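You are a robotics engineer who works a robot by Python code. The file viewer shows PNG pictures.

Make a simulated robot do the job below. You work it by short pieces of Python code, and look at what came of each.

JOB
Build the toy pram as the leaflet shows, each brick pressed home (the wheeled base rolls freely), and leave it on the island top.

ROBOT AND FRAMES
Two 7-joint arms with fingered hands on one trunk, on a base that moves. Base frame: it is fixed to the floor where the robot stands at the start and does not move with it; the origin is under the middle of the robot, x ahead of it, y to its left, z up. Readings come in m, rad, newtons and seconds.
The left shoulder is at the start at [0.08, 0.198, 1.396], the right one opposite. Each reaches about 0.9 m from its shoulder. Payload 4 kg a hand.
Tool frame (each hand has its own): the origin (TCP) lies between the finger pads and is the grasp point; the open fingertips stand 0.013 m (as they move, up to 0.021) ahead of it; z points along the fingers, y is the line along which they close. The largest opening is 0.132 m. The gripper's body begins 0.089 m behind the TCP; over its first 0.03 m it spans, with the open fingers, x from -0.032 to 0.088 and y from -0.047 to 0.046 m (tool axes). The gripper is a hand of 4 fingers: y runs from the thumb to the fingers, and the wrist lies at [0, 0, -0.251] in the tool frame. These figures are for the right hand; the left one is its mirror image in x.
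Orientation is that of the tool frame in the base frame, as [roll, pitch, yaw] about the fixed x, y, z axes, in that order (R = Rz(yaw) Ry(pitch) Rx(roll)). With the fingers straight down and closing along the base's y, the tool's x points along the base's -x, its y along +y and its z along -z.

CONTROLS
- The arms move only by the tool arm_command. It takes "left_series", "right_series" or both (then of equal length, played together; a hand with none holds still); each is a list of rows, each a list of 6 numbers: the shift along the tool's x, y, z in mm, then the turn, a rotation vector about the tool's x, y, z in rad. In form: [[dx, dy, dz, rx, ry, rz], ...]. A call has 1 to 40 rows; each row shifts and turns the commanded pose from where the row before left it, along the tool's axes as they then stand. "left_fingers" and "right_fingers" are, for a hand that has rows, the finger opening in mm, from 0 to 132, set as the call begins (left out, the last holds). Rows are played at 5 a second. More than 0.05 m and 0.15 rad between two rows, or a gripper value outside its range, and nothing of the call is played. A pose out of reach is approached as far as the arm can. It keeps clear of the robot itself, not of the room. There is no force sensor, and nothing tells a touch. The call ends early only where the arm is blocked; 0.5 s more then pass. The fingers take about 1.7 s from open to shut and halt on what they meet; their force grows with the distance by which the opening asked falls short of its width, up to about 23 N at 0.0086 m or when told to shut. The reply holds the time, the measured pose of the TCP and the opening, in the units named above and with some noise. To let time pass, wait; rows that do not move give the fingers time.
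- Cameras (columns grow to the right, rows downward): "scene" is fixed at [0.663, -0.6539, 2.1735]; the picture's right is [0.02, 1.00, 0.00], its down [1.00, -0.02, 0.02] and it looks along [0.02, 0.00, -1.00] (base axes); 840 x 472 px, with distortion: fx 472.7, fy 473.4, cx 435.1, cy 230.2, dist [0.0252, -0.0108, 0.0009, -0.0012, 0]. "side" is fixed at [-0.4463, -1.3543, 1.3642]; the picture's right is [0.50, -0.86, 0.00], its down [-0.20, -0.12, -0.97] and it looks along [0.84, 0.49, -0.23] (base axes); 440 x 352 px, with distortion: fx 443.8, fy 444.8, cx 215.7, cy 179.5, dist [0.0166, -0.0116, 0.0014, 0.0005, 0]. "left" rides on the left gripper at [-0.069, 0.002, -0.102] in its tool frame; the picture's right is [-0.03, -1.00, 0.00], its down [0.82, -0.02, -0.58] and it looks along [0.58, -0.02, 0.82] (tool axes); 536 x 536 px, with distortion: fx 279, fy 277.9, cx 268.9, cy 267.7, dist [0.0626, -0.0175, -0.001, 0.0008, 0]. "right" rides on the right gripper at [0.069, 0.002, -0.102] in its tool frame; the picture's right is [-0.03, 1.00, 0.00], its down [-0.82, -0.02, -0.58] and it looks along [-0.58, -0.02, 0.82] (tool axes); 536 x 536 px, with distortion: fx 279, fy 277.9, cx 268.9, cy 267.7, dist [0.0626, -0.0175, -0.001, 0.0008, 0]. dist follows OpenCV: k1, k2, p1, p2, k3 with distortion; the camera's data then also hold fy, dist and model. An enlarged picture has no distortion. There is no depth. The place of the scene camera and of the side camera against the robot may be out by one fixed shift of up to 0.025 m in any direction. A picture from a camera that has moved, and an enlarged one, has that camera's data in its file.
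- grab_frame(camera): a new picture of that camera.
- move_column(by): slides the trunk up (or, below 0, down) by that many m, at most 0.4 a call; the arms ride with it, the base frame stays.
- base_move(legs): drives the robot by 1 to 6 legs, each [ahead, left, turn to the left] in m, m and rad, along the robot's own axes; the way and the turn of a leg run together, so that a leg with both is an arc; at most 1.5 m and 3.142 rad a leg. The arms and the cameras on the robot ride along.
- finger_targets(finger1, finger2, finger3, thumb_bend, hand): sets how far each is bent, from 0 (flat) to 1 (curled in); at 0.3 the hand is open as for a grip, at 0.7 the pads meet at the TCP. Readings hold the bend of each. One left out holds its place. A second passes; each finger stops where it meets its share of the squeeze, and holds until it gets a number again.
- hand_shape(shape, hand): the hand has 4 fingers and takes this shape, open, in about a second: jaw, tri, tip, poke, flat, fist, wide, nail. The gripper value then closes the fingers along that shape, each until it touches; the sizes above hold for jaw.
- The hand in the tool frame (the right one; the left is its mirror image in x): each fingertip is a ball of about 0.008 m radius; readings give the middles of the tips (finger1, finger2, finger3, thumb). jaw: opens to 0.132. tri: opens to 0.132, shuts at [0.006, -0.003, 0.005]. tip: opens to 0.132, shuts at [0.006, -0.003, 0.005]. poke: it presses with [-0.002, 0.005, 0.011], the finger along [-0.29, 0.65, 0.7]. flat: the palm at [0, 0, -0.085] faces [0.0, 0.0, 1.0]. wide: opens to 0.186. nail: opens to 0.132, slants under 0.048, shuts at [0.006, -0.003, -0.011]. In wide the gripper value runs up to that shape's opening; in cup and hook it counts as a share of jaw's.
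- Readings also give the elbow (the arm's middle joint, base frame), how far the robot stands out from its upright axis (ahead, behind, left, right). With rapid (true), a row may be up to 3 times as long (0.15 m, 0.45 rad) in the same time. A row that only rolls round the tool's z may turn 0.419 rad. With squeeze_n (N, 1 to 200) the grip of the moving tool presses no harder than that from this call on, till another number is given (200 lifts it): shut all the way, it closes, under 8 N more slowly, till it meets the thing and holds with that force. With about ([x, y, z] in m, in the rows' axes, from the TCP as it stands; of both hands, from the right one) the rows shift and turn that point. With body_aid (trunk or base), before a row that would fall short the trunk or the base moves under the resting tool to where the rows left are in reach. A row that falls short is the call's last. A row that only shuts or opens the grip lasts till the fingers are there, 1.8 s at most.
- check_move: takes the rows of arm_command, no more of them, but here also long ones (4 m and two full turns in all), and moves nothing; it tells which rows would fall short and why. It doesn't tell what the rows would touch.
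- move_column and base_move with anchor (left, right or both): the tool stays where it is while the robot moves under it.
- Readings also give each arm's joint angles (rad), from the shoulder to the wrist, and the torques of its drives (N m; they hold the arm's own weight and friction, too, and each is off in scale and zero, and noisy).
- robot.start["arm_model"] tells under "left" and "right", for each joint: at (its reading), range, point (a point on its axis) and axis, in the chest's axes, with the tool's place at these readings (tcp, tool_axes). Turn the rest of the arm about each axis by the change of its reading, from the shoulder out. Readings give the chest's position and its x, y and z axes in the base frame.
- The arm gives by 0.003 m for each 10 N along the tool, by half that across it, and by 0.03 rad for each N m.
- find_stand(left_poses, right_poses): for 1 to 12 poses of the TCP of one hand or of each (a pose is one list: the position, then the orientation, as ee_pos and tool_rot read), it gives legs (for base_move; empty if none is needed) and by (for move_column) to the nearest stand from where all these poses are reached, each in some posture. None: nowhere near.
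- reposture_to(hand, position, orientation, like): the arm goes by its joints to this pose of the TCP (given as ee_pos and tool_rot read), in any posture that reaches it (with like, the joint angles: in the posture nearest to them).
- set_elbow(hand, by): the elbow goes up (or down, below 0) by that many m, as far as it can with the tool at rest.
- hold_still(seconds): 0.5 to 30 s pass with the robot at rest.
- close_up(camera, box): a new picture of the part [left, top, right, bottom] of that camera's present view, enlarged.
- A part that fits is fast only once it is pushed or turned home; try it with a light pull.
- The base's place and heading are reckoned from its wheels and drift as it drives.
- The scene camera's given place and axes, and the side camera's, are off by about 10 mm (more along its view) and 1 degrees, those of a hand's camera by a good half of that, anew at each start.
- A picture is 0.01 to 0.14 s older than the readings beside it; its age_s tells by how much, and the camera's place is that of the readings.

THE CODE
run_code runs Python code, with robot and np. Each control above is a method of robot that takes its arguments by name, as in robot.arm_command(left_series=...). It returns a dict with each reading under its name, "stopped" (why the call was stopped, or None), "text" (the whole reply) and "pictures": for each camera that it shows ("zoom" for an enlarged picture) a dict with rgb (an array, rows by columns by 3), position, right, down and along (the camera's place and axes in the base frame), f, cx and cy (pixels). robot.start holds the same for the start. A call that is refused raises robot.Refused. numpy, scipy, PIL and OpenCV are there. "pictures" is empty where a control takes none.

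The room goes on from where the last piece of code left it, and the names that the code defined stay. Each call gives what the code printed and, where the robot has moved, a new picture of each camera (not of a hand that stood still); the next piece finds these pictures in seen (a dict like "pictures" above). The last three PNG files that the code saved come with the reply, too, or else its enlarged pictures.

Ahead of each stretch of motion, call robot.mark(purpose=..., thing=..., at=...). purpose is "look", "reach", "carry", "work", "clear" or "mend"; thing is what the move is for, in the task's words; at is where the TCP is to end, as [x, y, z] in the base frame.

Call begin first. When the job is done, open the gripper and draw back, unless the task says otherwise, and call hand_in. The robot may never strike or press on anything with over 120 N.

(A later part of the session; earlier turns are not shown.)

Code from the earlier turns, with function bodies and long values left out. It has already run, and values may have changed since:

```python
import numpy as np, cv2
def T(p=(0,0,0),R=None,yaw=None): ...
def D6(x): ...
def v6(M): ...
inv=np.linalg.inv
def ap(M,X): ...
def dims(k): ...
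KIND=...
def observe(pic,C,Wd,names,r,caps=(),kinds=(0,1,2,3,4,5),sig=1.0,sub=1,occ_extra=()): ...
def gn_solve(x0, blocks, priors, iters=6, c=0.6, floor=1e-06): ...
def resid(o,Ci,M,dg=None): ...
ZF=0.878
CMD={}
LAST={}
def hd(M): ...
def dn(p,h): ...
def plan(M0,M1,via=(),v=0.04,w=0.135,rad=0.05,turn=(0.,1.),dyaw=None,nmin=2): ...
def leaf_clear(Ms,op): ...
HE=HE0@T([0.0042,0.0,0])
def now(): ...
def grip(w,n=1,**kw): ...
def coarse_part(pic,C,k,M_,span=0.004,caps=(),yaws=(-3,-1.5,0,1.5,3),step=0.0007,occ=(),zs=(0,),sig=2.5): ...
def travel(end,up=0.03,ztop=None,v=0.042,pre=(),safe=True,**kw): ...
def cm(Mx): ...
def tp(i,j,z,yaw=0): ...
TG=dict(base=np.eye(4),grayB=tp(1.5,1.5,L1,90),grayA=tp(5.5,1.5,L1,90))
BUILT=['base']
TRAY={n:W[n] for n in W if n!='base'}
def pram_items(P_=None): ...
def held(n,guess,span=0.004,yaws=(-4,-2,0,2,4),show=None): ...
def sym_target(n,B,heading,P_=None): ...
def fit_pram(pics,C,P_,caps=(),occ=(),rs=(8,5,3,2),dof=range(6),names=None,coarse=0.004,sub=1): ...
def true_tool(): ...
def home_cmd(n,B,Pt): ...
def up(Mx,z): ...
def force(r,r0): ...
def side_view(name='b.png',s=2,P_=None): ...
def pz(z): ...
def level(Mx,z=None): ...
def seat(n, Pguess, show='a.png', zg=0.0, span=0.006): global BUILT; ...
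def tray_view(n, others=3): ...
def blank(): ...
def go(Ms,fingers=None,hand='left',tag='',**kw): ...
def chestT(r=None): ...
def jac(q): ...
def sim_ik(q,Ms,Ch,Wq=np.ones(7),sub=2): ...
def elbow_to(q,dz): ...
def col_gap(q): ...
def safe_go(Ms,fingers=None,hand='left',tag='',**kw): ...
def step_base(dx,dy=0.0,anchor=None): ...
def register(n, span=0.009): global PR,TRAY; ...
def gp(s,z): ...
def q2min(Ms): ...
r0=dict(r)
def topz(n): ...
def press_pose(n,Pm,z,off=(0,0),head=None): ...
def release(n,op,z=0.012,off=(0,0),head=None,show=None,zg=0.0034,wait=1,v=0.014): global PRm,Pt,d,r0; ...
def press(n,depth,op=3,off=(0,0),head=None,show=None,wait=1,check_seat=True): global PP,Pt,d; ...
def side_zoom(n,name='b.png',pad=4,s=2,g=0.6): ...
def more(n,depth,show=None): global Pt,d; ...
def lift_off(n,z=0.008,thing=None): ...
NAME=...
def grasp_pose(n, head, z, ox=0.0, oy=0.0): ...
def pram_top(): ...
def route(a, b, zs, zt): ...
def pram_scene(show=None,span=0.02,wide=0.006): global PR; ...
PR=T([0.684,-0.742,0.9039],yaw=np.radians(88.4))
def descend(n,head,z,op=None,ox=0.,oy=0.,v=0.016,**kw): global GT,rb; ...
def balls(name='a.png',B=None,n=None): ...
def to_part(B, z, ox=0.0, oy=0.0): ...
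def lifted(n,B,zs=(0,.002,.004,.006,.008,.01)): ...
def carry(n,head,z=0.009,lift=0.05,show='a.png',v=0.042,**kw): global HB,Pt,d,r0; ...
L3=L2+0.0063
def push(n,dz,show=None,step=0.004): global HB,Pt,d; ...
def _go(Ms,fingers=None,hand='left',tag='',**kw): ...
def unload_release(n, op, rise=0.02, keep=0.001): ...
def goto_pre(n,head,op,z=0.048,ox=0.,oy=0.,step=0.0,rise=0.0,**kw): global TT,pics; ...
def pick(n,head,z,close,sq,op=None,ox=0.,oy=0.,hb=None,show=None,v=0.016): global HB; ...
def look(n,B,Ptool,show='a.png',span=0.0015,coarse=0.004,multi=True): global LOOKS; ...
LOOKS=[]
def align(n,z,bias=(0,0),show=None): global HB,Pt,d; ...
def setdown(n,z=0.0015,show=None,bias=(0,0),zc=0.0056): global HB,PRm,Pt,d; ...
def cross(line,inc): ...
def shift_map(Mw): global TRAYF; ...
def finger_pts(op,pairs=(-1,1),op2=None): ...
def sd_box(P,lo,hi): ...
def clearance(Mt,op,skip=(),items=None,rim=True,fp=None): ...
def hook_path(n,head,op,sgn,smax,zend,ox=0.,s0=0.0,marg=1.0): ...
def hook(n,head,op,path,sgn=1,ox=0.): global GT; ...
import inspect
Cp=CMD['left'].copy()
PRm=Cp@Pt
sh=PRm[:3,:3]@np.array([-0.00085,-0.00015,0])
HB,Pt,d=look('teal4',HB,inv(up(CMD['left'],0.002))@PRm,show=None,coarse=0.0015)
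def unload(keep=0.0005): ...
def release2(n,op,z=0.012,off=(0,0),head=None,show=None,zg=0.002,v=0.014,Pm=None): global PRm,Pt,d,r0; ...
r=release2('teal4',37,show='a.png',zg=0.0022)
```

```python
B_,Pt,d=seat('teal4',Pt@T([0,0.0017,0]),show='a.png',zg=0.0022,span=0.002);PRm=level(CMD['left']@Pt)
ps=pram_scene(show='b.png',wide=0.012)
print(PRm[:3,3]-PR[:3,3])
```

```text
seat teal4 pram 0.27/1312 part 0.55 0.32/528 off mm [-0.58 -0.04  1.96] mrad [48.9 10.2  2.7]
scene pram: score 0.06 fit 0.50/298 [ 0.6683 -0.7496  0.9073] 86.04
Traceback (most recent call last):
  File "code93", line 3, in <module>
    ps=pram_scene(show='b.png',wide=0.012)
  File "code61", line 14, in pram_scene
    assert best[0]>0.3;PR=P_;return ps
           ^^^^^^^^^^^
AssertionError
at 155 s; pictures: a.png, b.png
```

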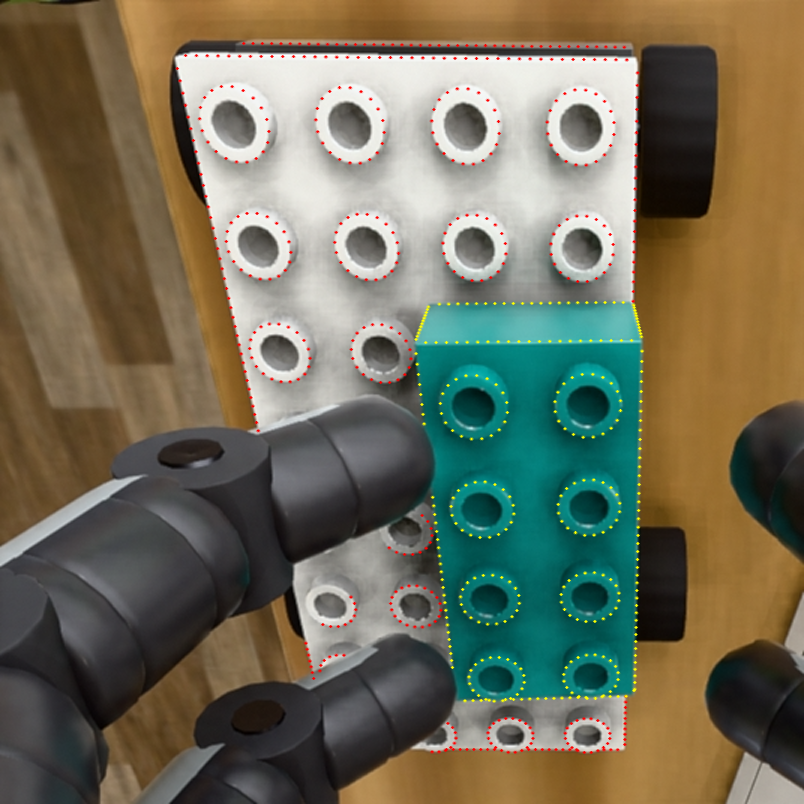

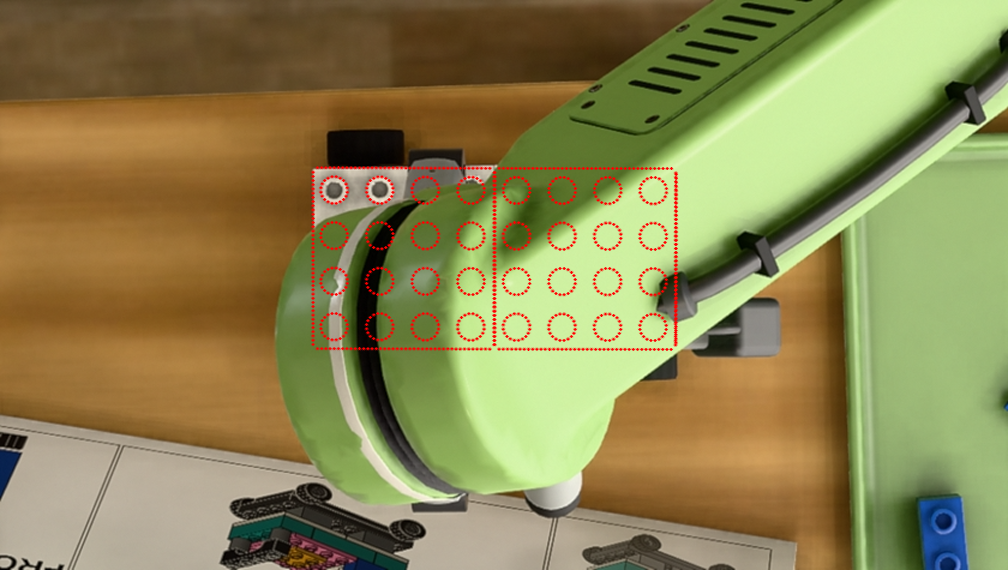

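```python
PR[:2,3]=[0.6683,-0.7496]
robot.mark(purpose='work',thing=NAME['teal4'],at=[float(v) for v in press_pose('teal4',PRm,0,(0,0.0015))[:3,3]])
e=press_pose('teal4',PRm,0.011,(0,0.0015))
r=go(plan(CMD['left'],e,v=0.005,nmin=3),fingers=3,tag='close',squeeze_n=200);r0=dict(r);print(r['left_fingertips'])
r=press('teal4',0.017,op=None,off=(0,0.0015),wait=0,show='a.png')
```

```text
close rows 5 t 156.0 err [-3.2 -2.5 -1.8] open 6.0 
[[-0.0176, 0.0102, 0.0048], [0.0172, 0.0109, 0.0047], [0.0173, -0.0104, 0.0047], [-0.019, -0.0087, 0.005]]
press rows 8 t 158.1 err [-3.3 -6.  16.5] open 3.9 
 F 38.4 [[-0.0181, 0.0081, 0.0039], [0.0184, 0.0079, 0.0049], [0.0179, -0.0079, 0.0051], [-0.0193, -0.0082, 0.0044]]
seat teal4 pram 0.28/913 part 0.51 0.42/188 off mm [-0.63 -0.05 -0.78] mrad [0.  5.2 0.9]
 give/roll [  1.4   0.8 -18.5  14.6  -5.   -3.8]
at 158 s; pictures: scene, left, side, a.png
```

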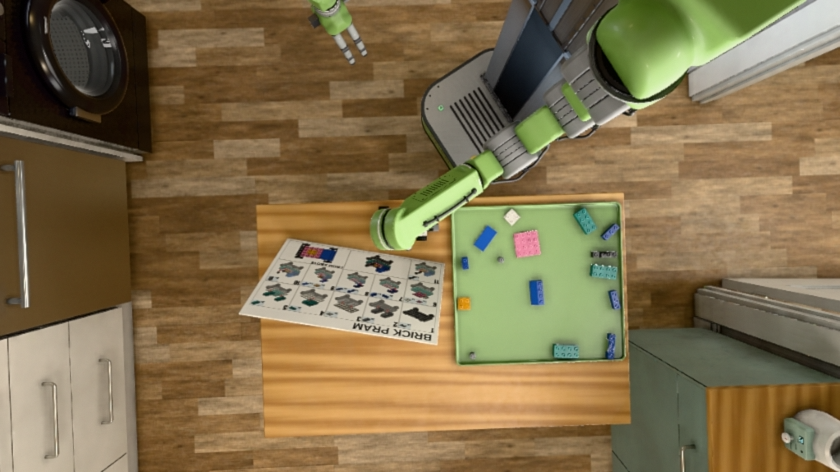

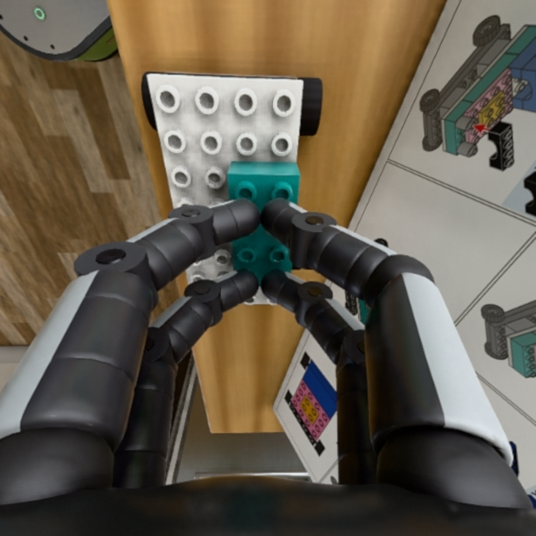

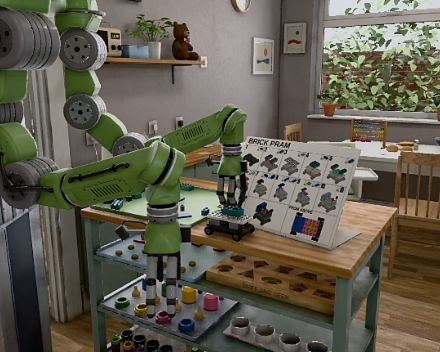

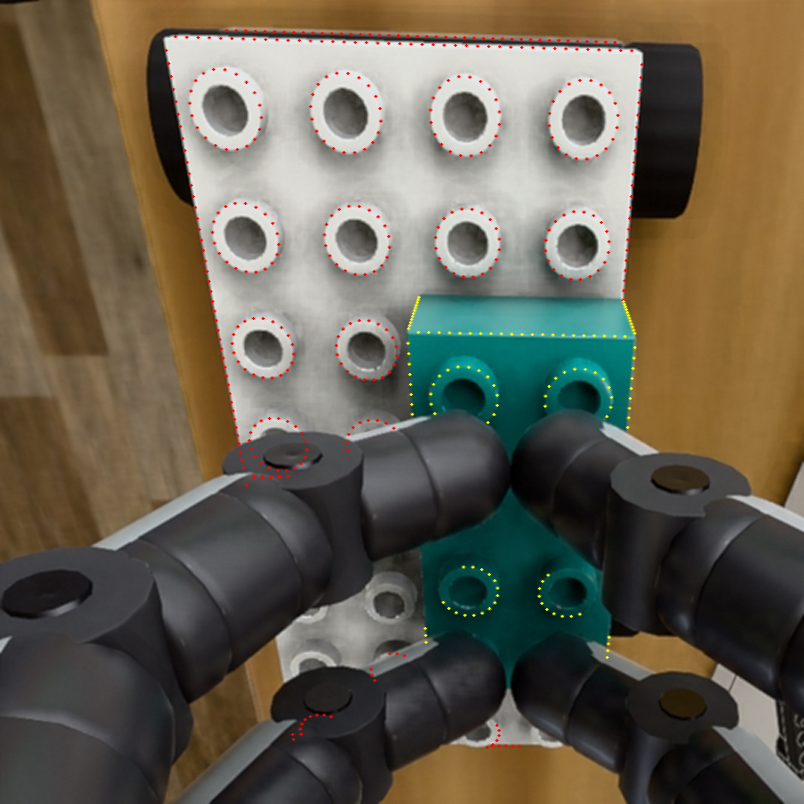

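```python
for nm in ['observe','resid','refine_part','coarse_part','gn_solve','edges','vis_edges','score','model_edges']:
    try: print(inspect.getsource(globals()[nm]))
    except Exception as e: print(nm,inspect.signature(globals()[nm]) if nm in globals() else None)
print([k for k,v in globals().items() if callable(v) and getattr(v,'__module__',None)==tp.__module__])
Lk=LOOKS[-2];q,p=Lk['pics'];W={'teal4':Lk['B']}
o=observe(p,HE,W,['teal4'],3,caps=Lk['caps']);print([(k,getattr(v,'shape',v)) for k,v in o[0].items() if k!='pic'])
```

```text
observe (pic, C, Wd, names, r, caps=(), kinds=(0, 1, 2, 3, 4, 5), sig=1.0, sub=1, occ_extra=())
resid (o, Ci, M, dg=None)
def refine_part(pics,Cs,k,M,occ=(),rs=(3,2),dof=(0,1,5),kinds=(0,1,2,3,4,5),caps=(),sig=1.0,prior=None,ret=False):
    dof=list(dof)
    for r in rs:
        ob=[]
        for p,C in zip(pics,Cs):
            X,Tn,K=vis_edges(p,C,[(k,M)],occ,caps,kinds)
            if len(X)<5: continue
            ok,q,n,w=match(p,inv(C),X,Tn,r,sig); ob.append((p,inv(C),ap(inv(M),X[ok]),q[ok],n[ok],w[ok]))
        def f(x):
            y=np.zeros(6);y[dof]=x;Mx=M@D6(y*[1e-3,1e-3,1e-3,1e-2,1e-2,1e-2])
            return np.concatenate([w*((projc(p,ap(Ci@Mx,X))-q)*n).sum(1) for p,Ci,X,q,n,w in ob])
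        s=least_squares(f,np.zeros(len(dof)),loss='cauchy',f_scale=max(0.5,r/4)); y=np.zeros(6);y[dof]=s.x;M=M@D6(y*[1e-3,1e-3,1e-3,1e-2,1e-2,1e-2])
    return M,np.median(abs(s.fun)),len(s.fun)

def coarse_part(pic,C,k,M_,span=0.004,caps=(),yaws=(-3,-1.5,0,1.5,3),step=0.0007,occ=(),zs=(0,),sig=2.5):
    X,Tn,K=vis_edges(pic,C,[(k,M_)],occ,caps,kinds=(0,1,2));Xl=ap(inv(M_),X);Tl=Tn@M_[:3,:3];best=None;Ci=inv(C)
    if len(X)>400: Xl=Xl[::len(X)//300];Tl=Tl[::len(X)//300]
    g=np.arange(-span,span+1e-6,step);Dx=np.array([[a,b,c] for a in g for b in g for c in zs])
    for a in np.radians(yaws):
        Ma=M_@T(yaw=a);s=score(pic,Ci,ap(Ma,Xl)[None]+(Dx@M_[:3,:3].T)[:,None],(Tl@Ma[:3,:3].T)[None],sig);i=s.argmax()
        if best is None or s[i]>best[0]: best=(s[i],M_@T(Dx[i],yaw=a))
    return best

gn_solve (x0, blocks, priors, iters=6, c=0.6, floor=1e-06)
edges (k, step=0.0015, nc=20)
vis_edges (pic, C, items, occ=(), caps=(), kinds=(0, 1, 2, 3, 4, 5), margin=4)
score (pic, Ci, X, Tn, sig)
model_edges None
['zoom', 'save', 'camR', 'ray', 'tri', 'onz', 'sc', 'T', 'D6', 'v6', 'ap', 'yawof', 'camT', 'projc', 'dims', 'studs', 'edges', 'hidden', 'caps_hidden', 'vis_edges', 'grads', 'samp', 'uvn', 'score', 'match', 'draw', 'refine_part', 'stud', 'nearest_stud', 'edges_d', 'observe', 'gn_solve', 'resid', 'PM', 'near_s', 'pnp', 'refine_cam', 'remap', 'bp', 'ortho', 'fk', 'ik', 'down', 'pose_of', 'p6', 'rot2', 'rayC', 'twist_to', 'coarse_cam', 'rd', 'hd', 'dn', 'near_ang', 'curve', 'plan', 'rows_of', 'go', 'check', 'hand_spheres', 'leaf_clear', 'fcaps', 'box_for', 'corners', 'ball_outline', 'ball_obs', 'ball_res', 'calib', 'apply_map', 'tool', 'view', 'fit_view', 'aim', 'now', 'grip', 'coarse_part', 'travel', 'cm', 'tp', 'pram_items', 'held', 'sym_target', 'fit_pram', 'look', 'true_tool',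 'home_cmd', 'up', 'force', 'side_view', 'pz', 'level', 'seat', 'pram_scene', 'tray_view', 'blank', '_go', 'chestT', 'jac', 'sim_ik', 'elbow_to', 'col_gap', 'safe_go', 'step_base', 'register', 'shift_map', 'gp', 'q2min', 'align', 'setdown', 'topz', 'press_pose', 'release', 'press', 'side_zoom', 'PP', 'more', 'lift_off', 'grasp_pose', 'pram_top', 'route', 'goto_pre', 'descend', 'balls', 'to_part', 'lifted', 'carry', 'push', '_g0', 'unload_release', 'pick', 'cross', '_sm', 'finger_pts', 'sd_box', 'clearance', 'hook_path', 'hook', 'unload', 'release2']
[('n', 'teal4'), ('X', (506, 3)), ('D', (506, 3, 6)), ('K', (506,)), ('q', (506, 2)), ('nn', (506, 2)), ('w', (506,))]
at 158 s; pictures: none, as the robot has not moved
```

```python
print(np.abs(o[0]['D']).reshape(-1,6).max(0), [ (k,np.round(np.abs(o[0]['D'][o[0]['K']==k]).max(0),2).tolist()) for k in np.unique(o[0]['K'])])
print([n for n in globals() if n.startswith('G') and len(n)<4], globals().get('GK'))
def joint(Lk,sg=(0.0002,0.0002,0.0003,0.0003,0.0002,0.0003),verbose=True,tilt=None):
    n=Lk['n'];B=Lk['B'].copy();P_=Lk['Pt'].copy();caps=Lk['caps'];built=[b for b in Lk['built'] if b!=n];sg=np.array(sg);Ci=inv(HE)
    col=lambda m:NAME.get(m,m).split()[0]
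    gs={col(m):np.zeros(6) for m in built+[n]}
    for r_ in (3,2):
        W={m:P_@TG[m] for m in built};W[n]=B
        obs=[o for p in Lk['pics'] for o in observe(p,HE,W,list(W),r_,caps=caps)]
        bl=[]
        for o in obs:
            g='g'+col(o['n'])
            if o['n']==n: bl.append((['b',g],lambda x,o=o,g=g:resid(o,Ci,B@D6(x['b']),x[g]),o['w']*.2))
            else: bl.append((['p',g],lambda x,o=o,g=g:resid(o,Ci,P_@D6(x['p'])@TG[o['n']],x[g]),o['w']*.2))
        x0=dict(b=np.zeros(6),p=np.zeros(6),**{'g'+k:v for k,v in gs.items()})
        pr=[(['g'+k],lambda x,k=k:x['g'+k]/sg*0.5) for k in gs]+[(['b'],lambda x:x['b']/[.003,.003,.003,.05,.05,.05])]
        x,sd,ar=gn_solve(x0,bl,pr,4,c=0.6);B=B@D6(x['b']);P_=P_@D6(x['p']);gs={k:x['g'+k] for k in gs}
    dd=v6(inv(P_)@B@inv(TG[n])@T(TG[n][:3,3]));dd[:3]-=TG[n][:3,3]
    if verbose: print('joint',n,np.round(dd*1000,2),'fit %.2f'%np.median(abs(np.concatenate(ar))),{k:np.round(v*1000,2).tolist() for k,v in gs.items() if np.abs(v).max()>1e-6})
    return B,P_,dd
import time;t=time.time()
for Lk in LOOKS[-4:]: joint(Lk)
print(time.time()-t)
```

```text
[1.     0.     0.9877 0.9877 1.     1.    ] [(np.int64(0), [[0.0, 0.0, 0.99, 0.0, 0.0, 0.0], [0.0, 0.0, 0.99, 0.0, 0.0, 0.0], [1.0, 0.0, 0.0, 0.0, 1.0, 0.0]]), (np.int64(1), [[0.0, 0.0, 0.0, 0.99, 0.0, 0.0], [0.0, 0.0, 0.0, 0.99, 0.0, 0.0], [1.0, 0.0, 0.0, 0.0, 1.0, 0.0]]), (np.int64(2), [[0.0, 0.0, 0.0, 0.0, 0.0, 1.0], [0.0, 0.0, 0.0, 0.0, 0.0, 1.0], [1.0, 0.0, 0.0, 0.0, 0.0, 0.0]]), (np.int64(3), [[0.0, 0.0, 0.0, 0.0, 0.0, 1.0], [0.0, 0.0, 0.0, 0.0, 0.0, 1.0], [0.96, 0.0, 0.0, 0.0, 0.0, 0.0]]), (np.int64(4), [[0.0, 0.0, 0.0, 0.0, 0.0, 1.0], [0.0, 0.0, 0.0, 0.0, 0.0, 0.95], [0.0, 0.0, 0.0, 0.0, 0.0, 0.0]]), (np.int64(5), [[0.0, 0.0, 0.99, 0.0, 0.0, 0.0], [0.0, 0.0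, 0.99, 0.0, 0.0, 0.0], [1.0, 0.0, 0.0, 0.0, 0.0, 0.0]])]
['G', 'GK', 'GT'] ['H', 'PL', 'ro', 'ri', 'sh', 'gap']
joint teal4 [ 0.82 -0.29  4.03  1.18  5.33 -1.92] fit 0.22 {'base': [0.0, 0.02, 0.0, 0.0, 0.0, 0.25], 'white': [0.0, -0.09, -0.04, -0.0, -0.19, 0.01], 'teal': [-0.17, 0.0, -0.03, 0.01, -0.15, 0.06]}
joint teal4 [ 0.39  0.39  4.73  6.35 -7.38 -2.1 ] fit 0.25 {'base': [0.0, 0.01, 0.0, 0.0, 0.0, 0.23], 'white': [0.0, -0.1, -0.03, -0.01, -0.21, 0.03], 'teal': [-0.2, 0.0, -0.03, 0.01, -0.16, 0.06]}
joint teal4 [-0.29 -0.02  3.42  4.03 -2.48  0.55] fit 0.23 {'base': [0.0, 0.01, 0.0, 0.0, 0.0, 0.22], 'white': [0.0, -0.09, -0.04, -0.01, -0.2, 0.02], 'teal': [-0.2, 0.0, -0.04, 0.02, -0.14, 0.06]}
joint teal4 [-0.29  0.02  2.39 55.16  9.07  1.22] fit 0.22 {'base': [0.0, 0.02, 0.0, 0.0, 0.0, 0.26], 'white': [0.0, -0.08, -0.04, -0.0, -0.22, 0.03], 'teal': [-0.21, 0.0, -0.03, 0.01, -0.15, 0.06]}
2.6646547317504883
at 158 s; pictures: none, as the robot has not moved
```

```python
_look0=look
def look(n,B,Ptool,show='a.png',**kw):
    B,Pt,d=_look0(n,B,Ptool,show=show,**kw);B2,P2,d2=joint(LOOKS[-1],verbose=False)
    print('   JOINT mm',np.round(d2[:3]*1000,2),'mrad',np.round(d2[3:]*1000,1))
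    if np.abs(d2-d)[:3].max()<0.001: return B2,P2,d2
    return B,Pt,d
print(clearance(grasp_pose('teal3',175,0.016,0.018),0.076,['teal3']))
r=lift_off('teal4',0.016)
r=goto_pre('teal3',175,76,ox=0.018)
```

```text
{}
lift off rows 5 t 159.7 err [-4.7 -2.6 -0.3] open 2.5 
rows 16 leaflet 0.042 q2 -0.35 heading 174.5
pre teal3 rows 16 t 163.4 err [-4.2 -1.2  0.5] open 76.0 
tray view ['teal3', 'bluearch', 'yellow'] score 0.62 fit 0.46 true-cmd [-4.6 -2.   4. ] [-9.7 -4.1 -0.3] part moved [-0.  -0.   3.3]
at 163 s; pictures: scene, right, left, side, 555_zoom.png, 556_zoom.png, 557_zoom.png
```

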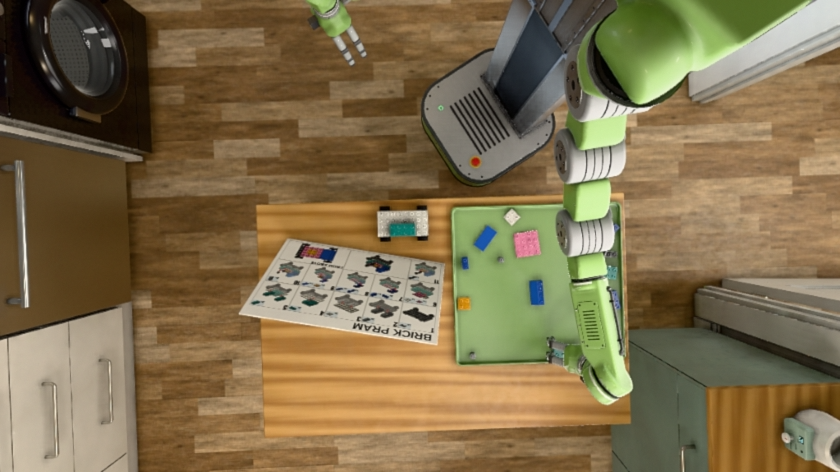

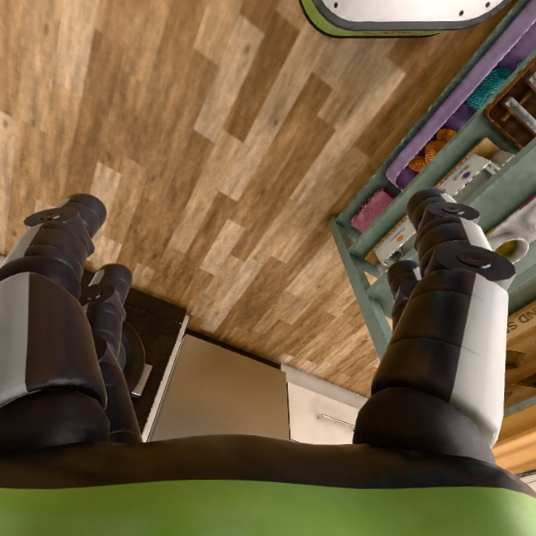

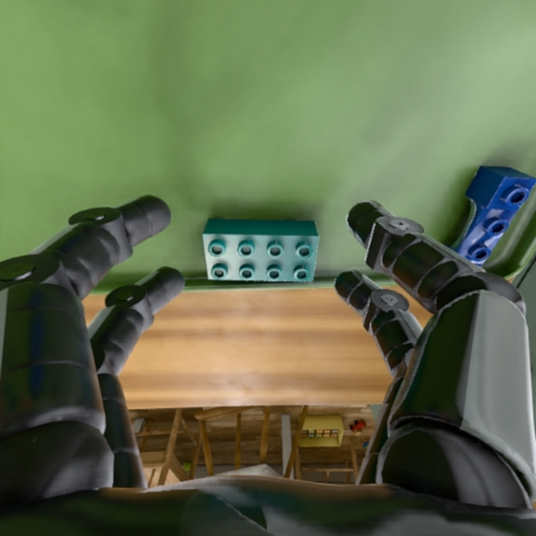

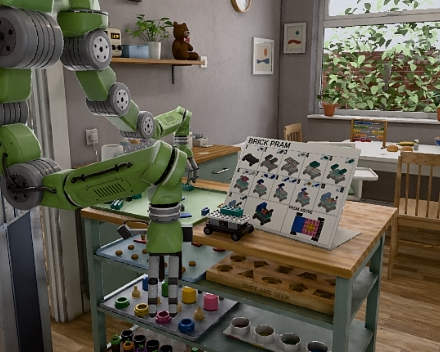

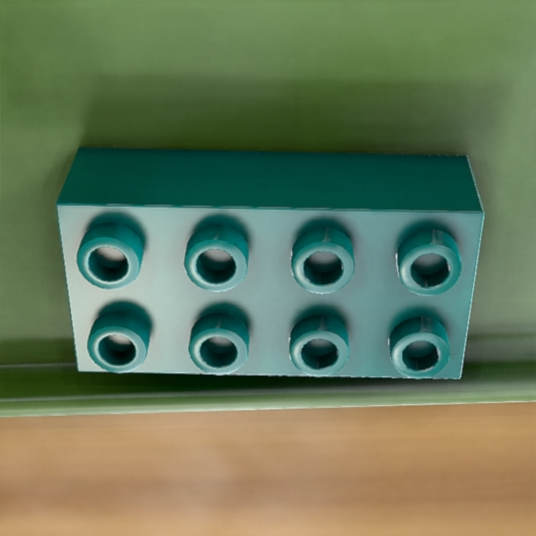

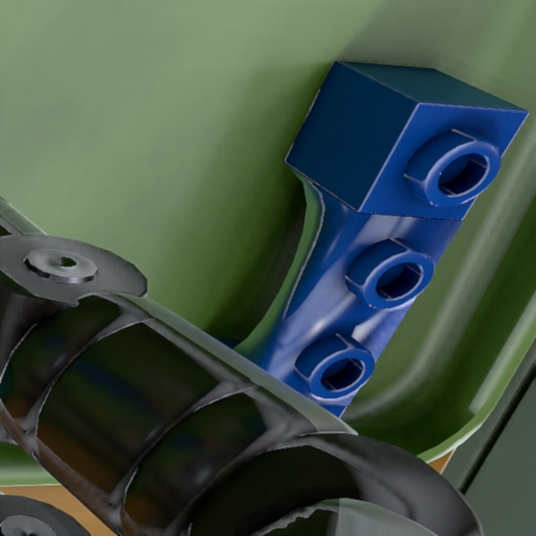

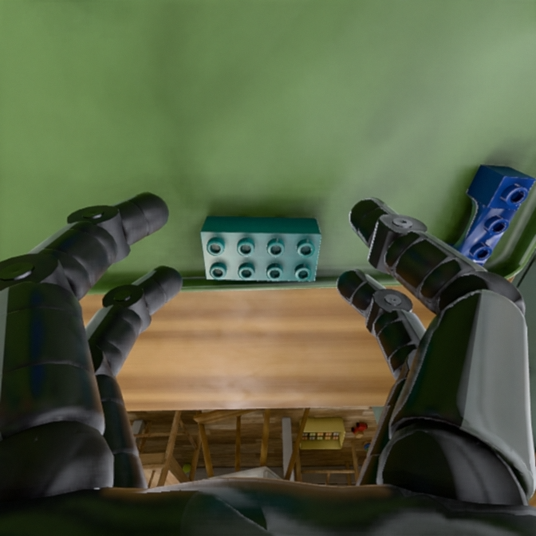

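```python
src=inspect.getsource(tray_view).replace("if pc[2]>0.04 and m!=n:","if pc[2]>0.04 and m!=n and np.hypot(*pc[:2])<1.25*pc[2]:").replace("TRAY[n]=B;return TT,pics","TRAY[n]=B;blank();return TT,pics");exec(src,globals())
r=pick('teal3',175,0.0165,40,14,ox=0.018,hb=0.0175,show='a.png')
```

```text
down rows 5 t 164.9 err [-4.5 -2.1  0.3] open 76.1 
grip 40 rows 1 t 166.6 err [-2.8 -1.6  0.7] open 42.9 
 F 0.6 5.1 [[-0.0189, 0.0259, 0.0048], [0.0184, 0.0343, 0.0061], [0.0184, -0.0355, 0.0063], [-0.0175, -0.0271, 0.0049]]
held teal3 score 0.66 fit 0.43 N 505 pos [16.9 -0.4 17.3] vs guess [0.4 1.1 0.2 4.7 4.  1.4]
at 167 s; pictures: scene, left, side, a.png
```

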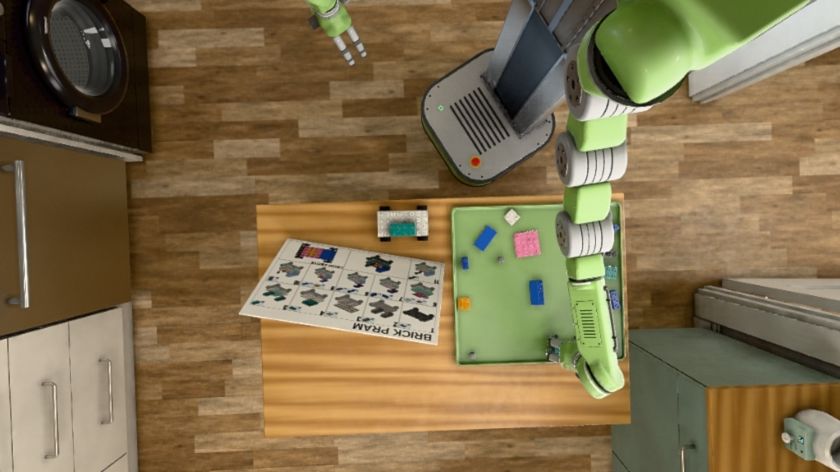

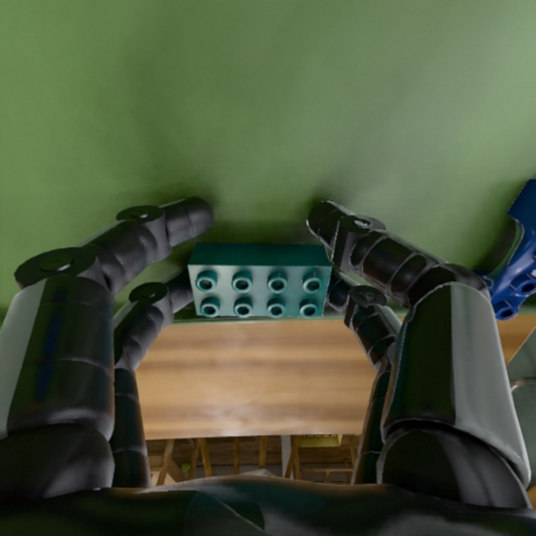

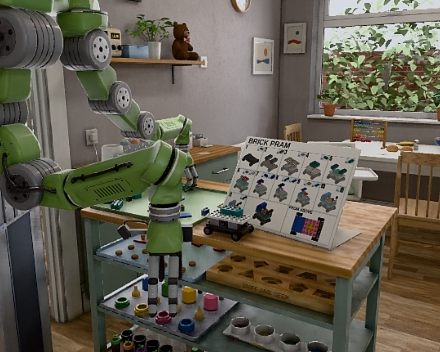

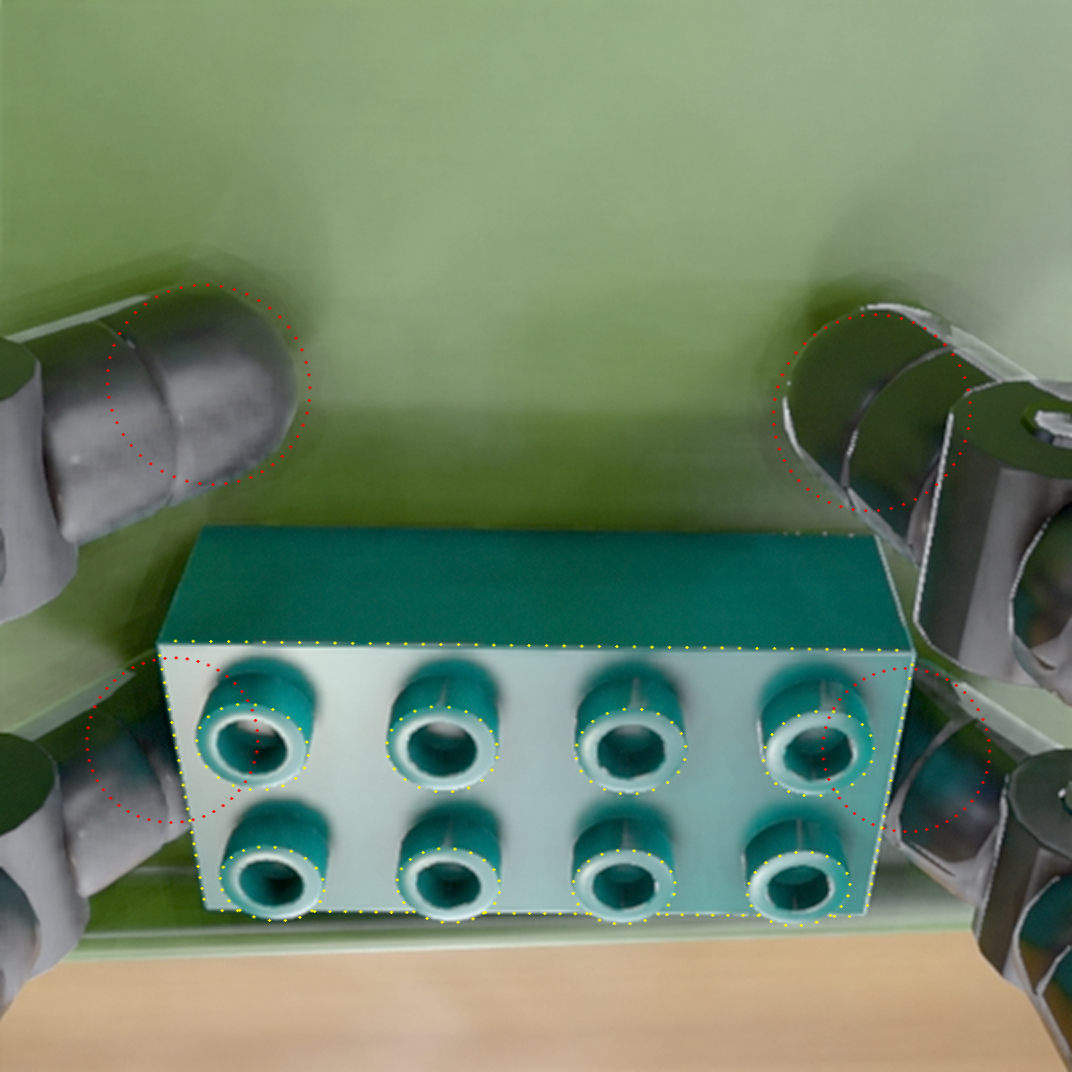

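```python
OFF=np.array([0.0045,0.002,-0.002])
def part_pts(k,step=0.004):
    a,b,h=dims(k);P=[]
    for z in (0,h/2,h):
        P+=[[x,s*b,z] for x in np.linspace(-a,a,int(2*a/step)+2) for s in(-1,1)]+[[s*a,y,z] for y in np.linspace(-b,b,int(2*b/step)+2) for s in(-1,1)]
    return np.array(P)
def hand_pts(tips):
    S=[]
    for t in np.array(tips):
        sy=np.sign(t[1]);s=np.radians(55-(abs(t[1])*1000-9)*0.75);c=np.array([t[0],t[1],0.005]);u=np.array([0,sy*np.sin(s),-np.cos(s)]);b=np.array([0,sy*np.cos(s),np.sin(s)])
        S+=[(c+u*x,0.008) for x in(0,.005,.01,.015)]+[(c+u*0.025,0.0105),(c+u*0.025+[0,sy*.005,-.012],0.009),(c+u*0.025+[0,sy*.008,-.025],0.009)]
        S+=[(c+b*0.0078-u*x+[dx,0,0],0.0008) for x in(0.0072,0.003,-0.001) for dx in(-.005,0,.005)]
    return np.array([s[0] for s in S]),np.array([s[1] for s in S]),None
def path_clear(Ms,n,B,tips=None,M0=None,items=None,rim=True):
    # least gap (mm) of the fingers and the held part to the pram and the tray parts, per row
    S,R,_=hand_pts(LAST['left_fingertips'] if tips is None else tips)
    if n: Pp=ap(B,part_pts(KIND[n]));S=np.vstack([S,Pp]);R=np.r_[R,np.zeros(len(Pp))]
    it=items or {**{m:PR@TG[m] for m in BUILT},**{m:v for m,v in TRAY.items() if m!=n}};out=[];prev=CMD['left'] if M0 is None else M0
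    for M_ in Ms:
        w={}
        for s in(0.33,0.67,1):
            c=clearance(T(-OFF)@prev@D6(s*v6(inv(prev)@M_)),0,items=it,fp=(S,R,None),rim=False)
            for k,v in c.items(): w[k]=min(v,w.get(k,9))
        out.append(w);prev=M_
    return [(i,w) for i,w in enumerate(out) if w]
def carry(n,head,z=0.009,bias=(0,0),show='a.png',v=0.042,over=0.016,dry=False,**kw):
    global HB,Pt,d,r0
    pram_scene();sym_target(n,HB,head)
    end=cm(PR@T([*bias,z])@TG[n]@inv(HB));a=CMD['left'][:3,3];b=end[:3,3];hb=HB[2,3]
    zt=max(ZF+0.024+0.014+hb,a[2]+0.005);zs=max(b[2]+0.016,pram_top()+hb+over)
    via=route(b,a,zs,zt)[::-1]
    Ms=plan(CMD['left'],end,via,v=v,rad=0.06,turn=(0.08,0.88));lc=leaf_clear(Ms,LAST['left_opening']);q2=q2min(Ms);print('rows',len(Ms),'leaflet',round(lc,3),'q2',q2,'heading',round(np.degrees(hd(end)),1));assert lc>0.012 and q2>-0.64
    pc=path_clear(Ms,n,HB);print(' gaps',pc)
    if dry: return Ms
    assert all(v>1.5 for i,w in pc for v in w.values() if i>0)
    robot.mark(purpose='carry',thing=NAME[n],at=[float(x) for x in b])
    r=safe_go(Ms,tag='hover '+n,**kw);r0=dict(r)
    HB,Pt,d=look(n,HB,inv(true_tool())@PR,show=show,span=0.003,coarse=0.005);print(' true-cmd',np.round(((PR@inv(Pt))[:3,3]-CMD['left'][:3,3])*1000,1))
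    robot.mark(purpose='work',thing=NAME[n],at=[float(x) for x in b-[0,0,z]]);return r
TG['teal3']=tp(3.5,2.5,L3,0)
r=carry('teal3',177,z=0.011,bias=(0,0.005),over=0.022)
```

```text
scene pram: score 0.67 fit 0.19/2262 [ 0.6673 -0.7496  0.9073] 87.4
rows 17 leaflet 0.058 q2 -0.29 heading 177.3
 gaps [(15, {'teal4': 5.2}), (16, {'teal4': 5.2})]
hover teal3 rows 17 t 170.8 err [-4.7 -2.4 -1.2] open 42.8 
held teal3 score 0.58 fit 0.37 N 489 pos [16.9  0.  16.8] vs guess [-0.4  0.   0.4  8.6 -1.2  0.6]
pram 0.58 fit 0.34/1357 sd [0.08 0.12 0.08] | OFF mm [ 0.15  6.5  10.81] mrad [-3.7 -1.9  2. ]
   JOINT mm [ 0.17  6.41 10.91] mrad [-0.4 -1.5  0.8]
 true-cmd [-6.1 -1.4  1.7]
at 171 s; pictures: scene, left, side, a.png
```

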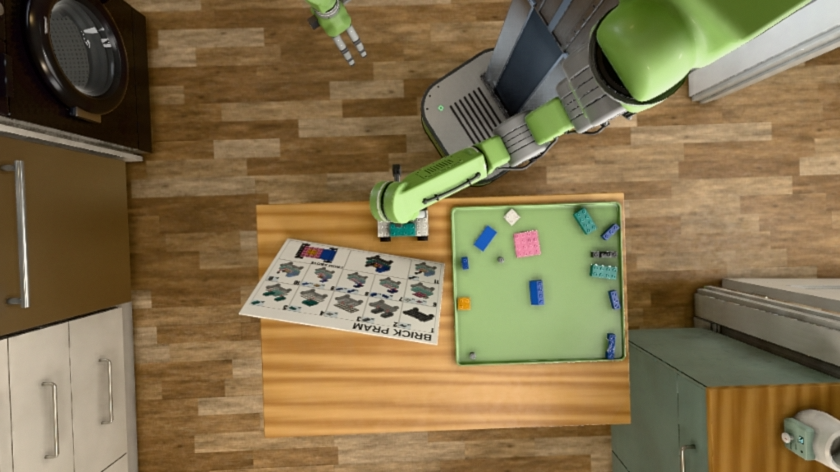

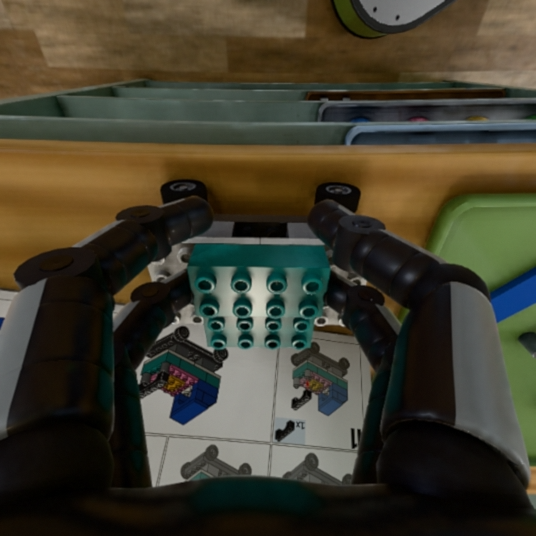

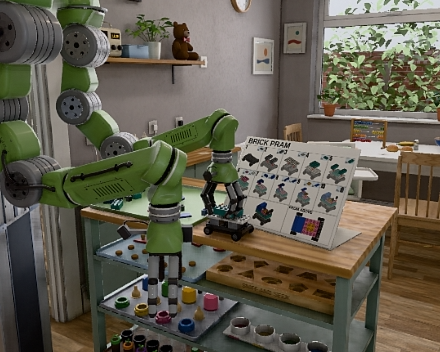

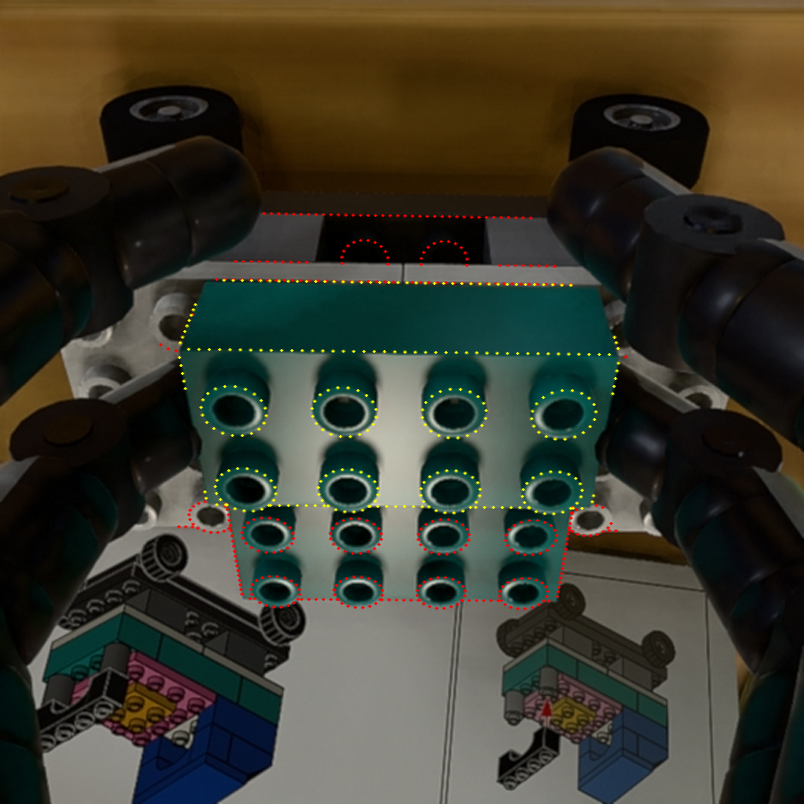

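```python
r=align('teal3',0.0068,bias=(0,0.0011));blank()
```

```text
align rows 2 t 172.4 err [-2.9 -3.5 -0.6] open 42.8 
held teal3 score 0.59 fit 0.41 N 480 pos [17.5  0.  17.2] vs guess [ 0.  -0.5 -0.  -7.   1.9 -0.4]
pram 0.57 fit 0.37/1286 sd [0.09 0.11 0.08] | OFF mm [-1.32 -0.06  6.95] mrad [-13.5   0.9  -0.4]
   JOINT mm [-1.35  0.07  7.09] mrad [-5.9 -0.3  0.2]
at 172 s; pictures: scene, left, side, n.png
```

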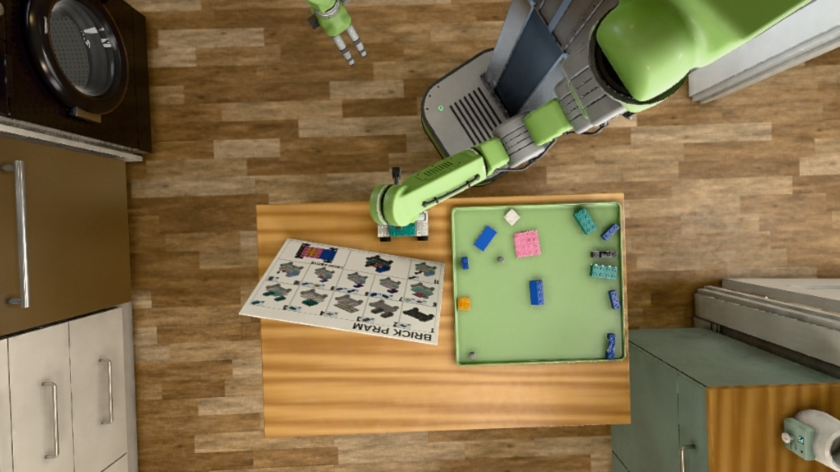

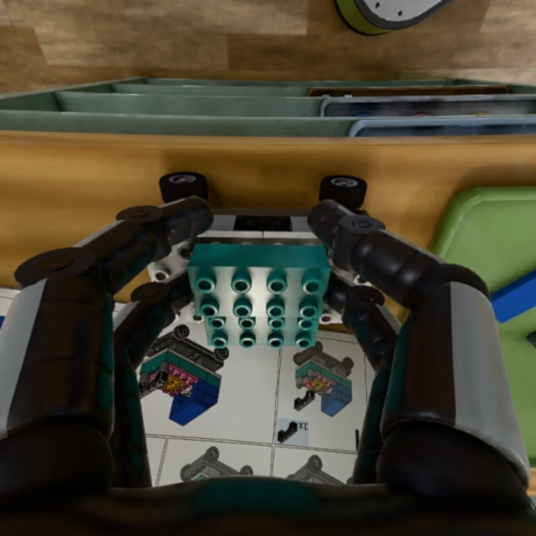

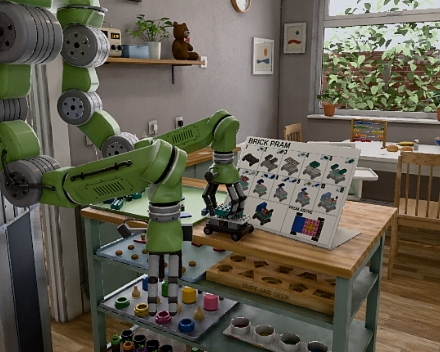

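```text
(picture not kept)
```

```python
r=align('teal3',0.0054,bias=(-0.0003,0.0002));blank()
```

```text
align rows 2 t 173.2 err [-2.9 -3.4 -1. ] open 42.8 
held teal3 score 0.59 fit 0.38 N 489 pos [17.5  0.  17.1] vs guess [-0.  -0.2 -0.2 -3.4 -0.2  1.3]
pram 0.59 fit 0.37/1324 sd [0.08 0.11 0.08] | OFF mm [-0.03  0.26  4.96] mrad [-4.5  8.2  1.1]
   JOINT mm [-0.02  0.47  5.14] mrad [4.5 7.8 0.4]
at 173 s; pictures: scene, side, n.png
```

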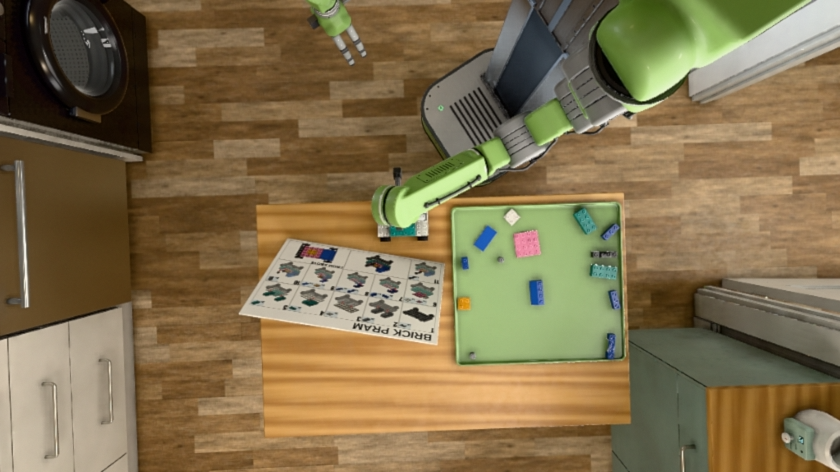

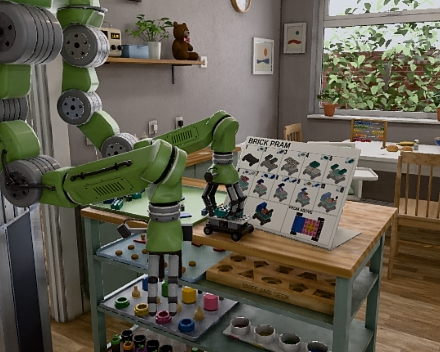

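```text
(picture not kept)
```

```python
def drop(n,bias=(0,0),z=0.0015,show=None,gain=1.0):
    global HB,Pt,d,PRm
    Cp=CMD['left'].copy();PRm=Cp@Pt;sh=PRm[:3,:3]@np.r_[np.array(bias)-gain*d[:2],0];z0=d[2]
    zs=[max(z0-0.0008,0.005)-z0,0.004-z0,z-z0]
    r=go([T(sh+[0,0,x])@Cp for x in zs],tag='set down')
    HB,Pt,d=look(n,HB,inv(up(CMD['left'],0.0035-z))@PRm,show=show,coarse=0.0015);print(' F',force(r,r0));blank();return r
r=drop('teal3',bias=(0,0.0001))
```

```text
set down rows 3 t 173.9 err [-2.6 -4.   0.2] open 42.8 
held teal3 score 0.61 fit 0.38 N 475 pos [17.3  0.  16.8] vs guess [-0.  -0.2  0.   1.8 -2.2  0.6]
pram 0.59 fit 0.36/1327 sd [0.08 0.11 0.07] | OFF mm [-0.01 -0.37  3.15] mrad [1.4 6.8 0.7]
   JOINT mm [-0.02 -0.16  3.34] mrad [10.   6.3  0.5]
 F 2.5
at 174 s; pictures: scene, side, n.png
```

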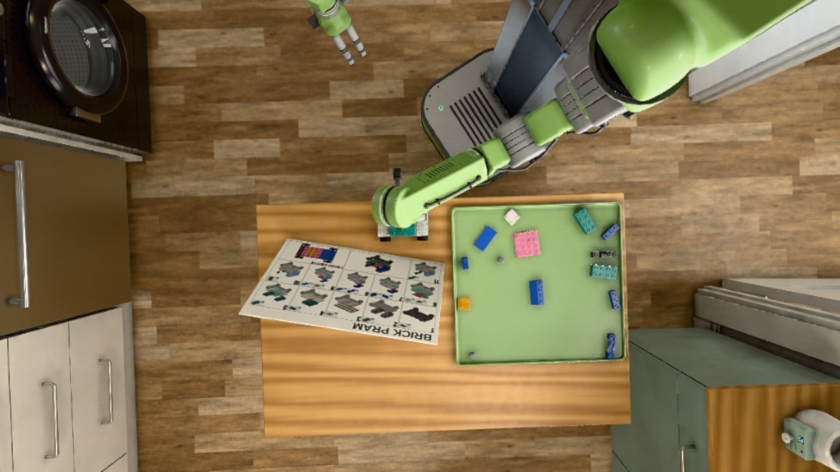

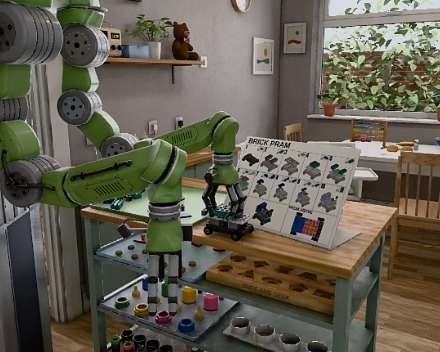

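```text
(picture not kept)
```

```python
def push(n,dz,show=None,step=0.004,fingers=None,sq=None):
    global HB,Pt,d
    Cp=CMD['left'].copy();k=int(np.ceil(dz/step))
    r=go([up(Cp,-x) for x in np.linspace(0,dz,k+1)[1:]],fingers=fingers,tag='push',**({'squeeze_n':sq} if sq else {}));print(' F',force(r,r0),r['left_fingertips'])
    HB,Pt,d=look(n,HB,T([0,0,-0.002])@Pt,show=show,span=0.002,coarse=0.003);print(' give/roll',np.round(v6(inv(PRm)@CMD['left']@Pt)*1000,1));return r
r=push('teal3',0.018,show='a.png',fingers=36,sq=200);side_zoom('teal3')
```

```text
push rows 5 t 175.4 err [-3.6 -6.1 14.9] open 41.3 
 F 32.3 [[-0.0179, 0.0262, 0.0053], [0.0184, 0.0341, 0.0063], [0.0184, -0.0327, 0.005], [-0.0181, -0.0261, 0.0045]]
held teal3 score 0.54 fit 0.42 N 475 pos [17.2  0.6 15.2] vs guess [-0.6 -0.2  1.3 28.7 -9.7  0.7]
pram 0.55 fit 0.36/1300 sd [0.08 0.12 0.08] | OFF mm [ 0.01 -0.44  2.55] mrad [5.5 0.8 1.8]
   JOINT mm [ 0.   -0.08  2.85] mrad [15.1  0.1  2. ]
 give/roll [ -0.6   1.5 -17.8  30.6  -4.5  -1.6]
at 175 s; pictures: scene, right, side, a.png, b.png
```

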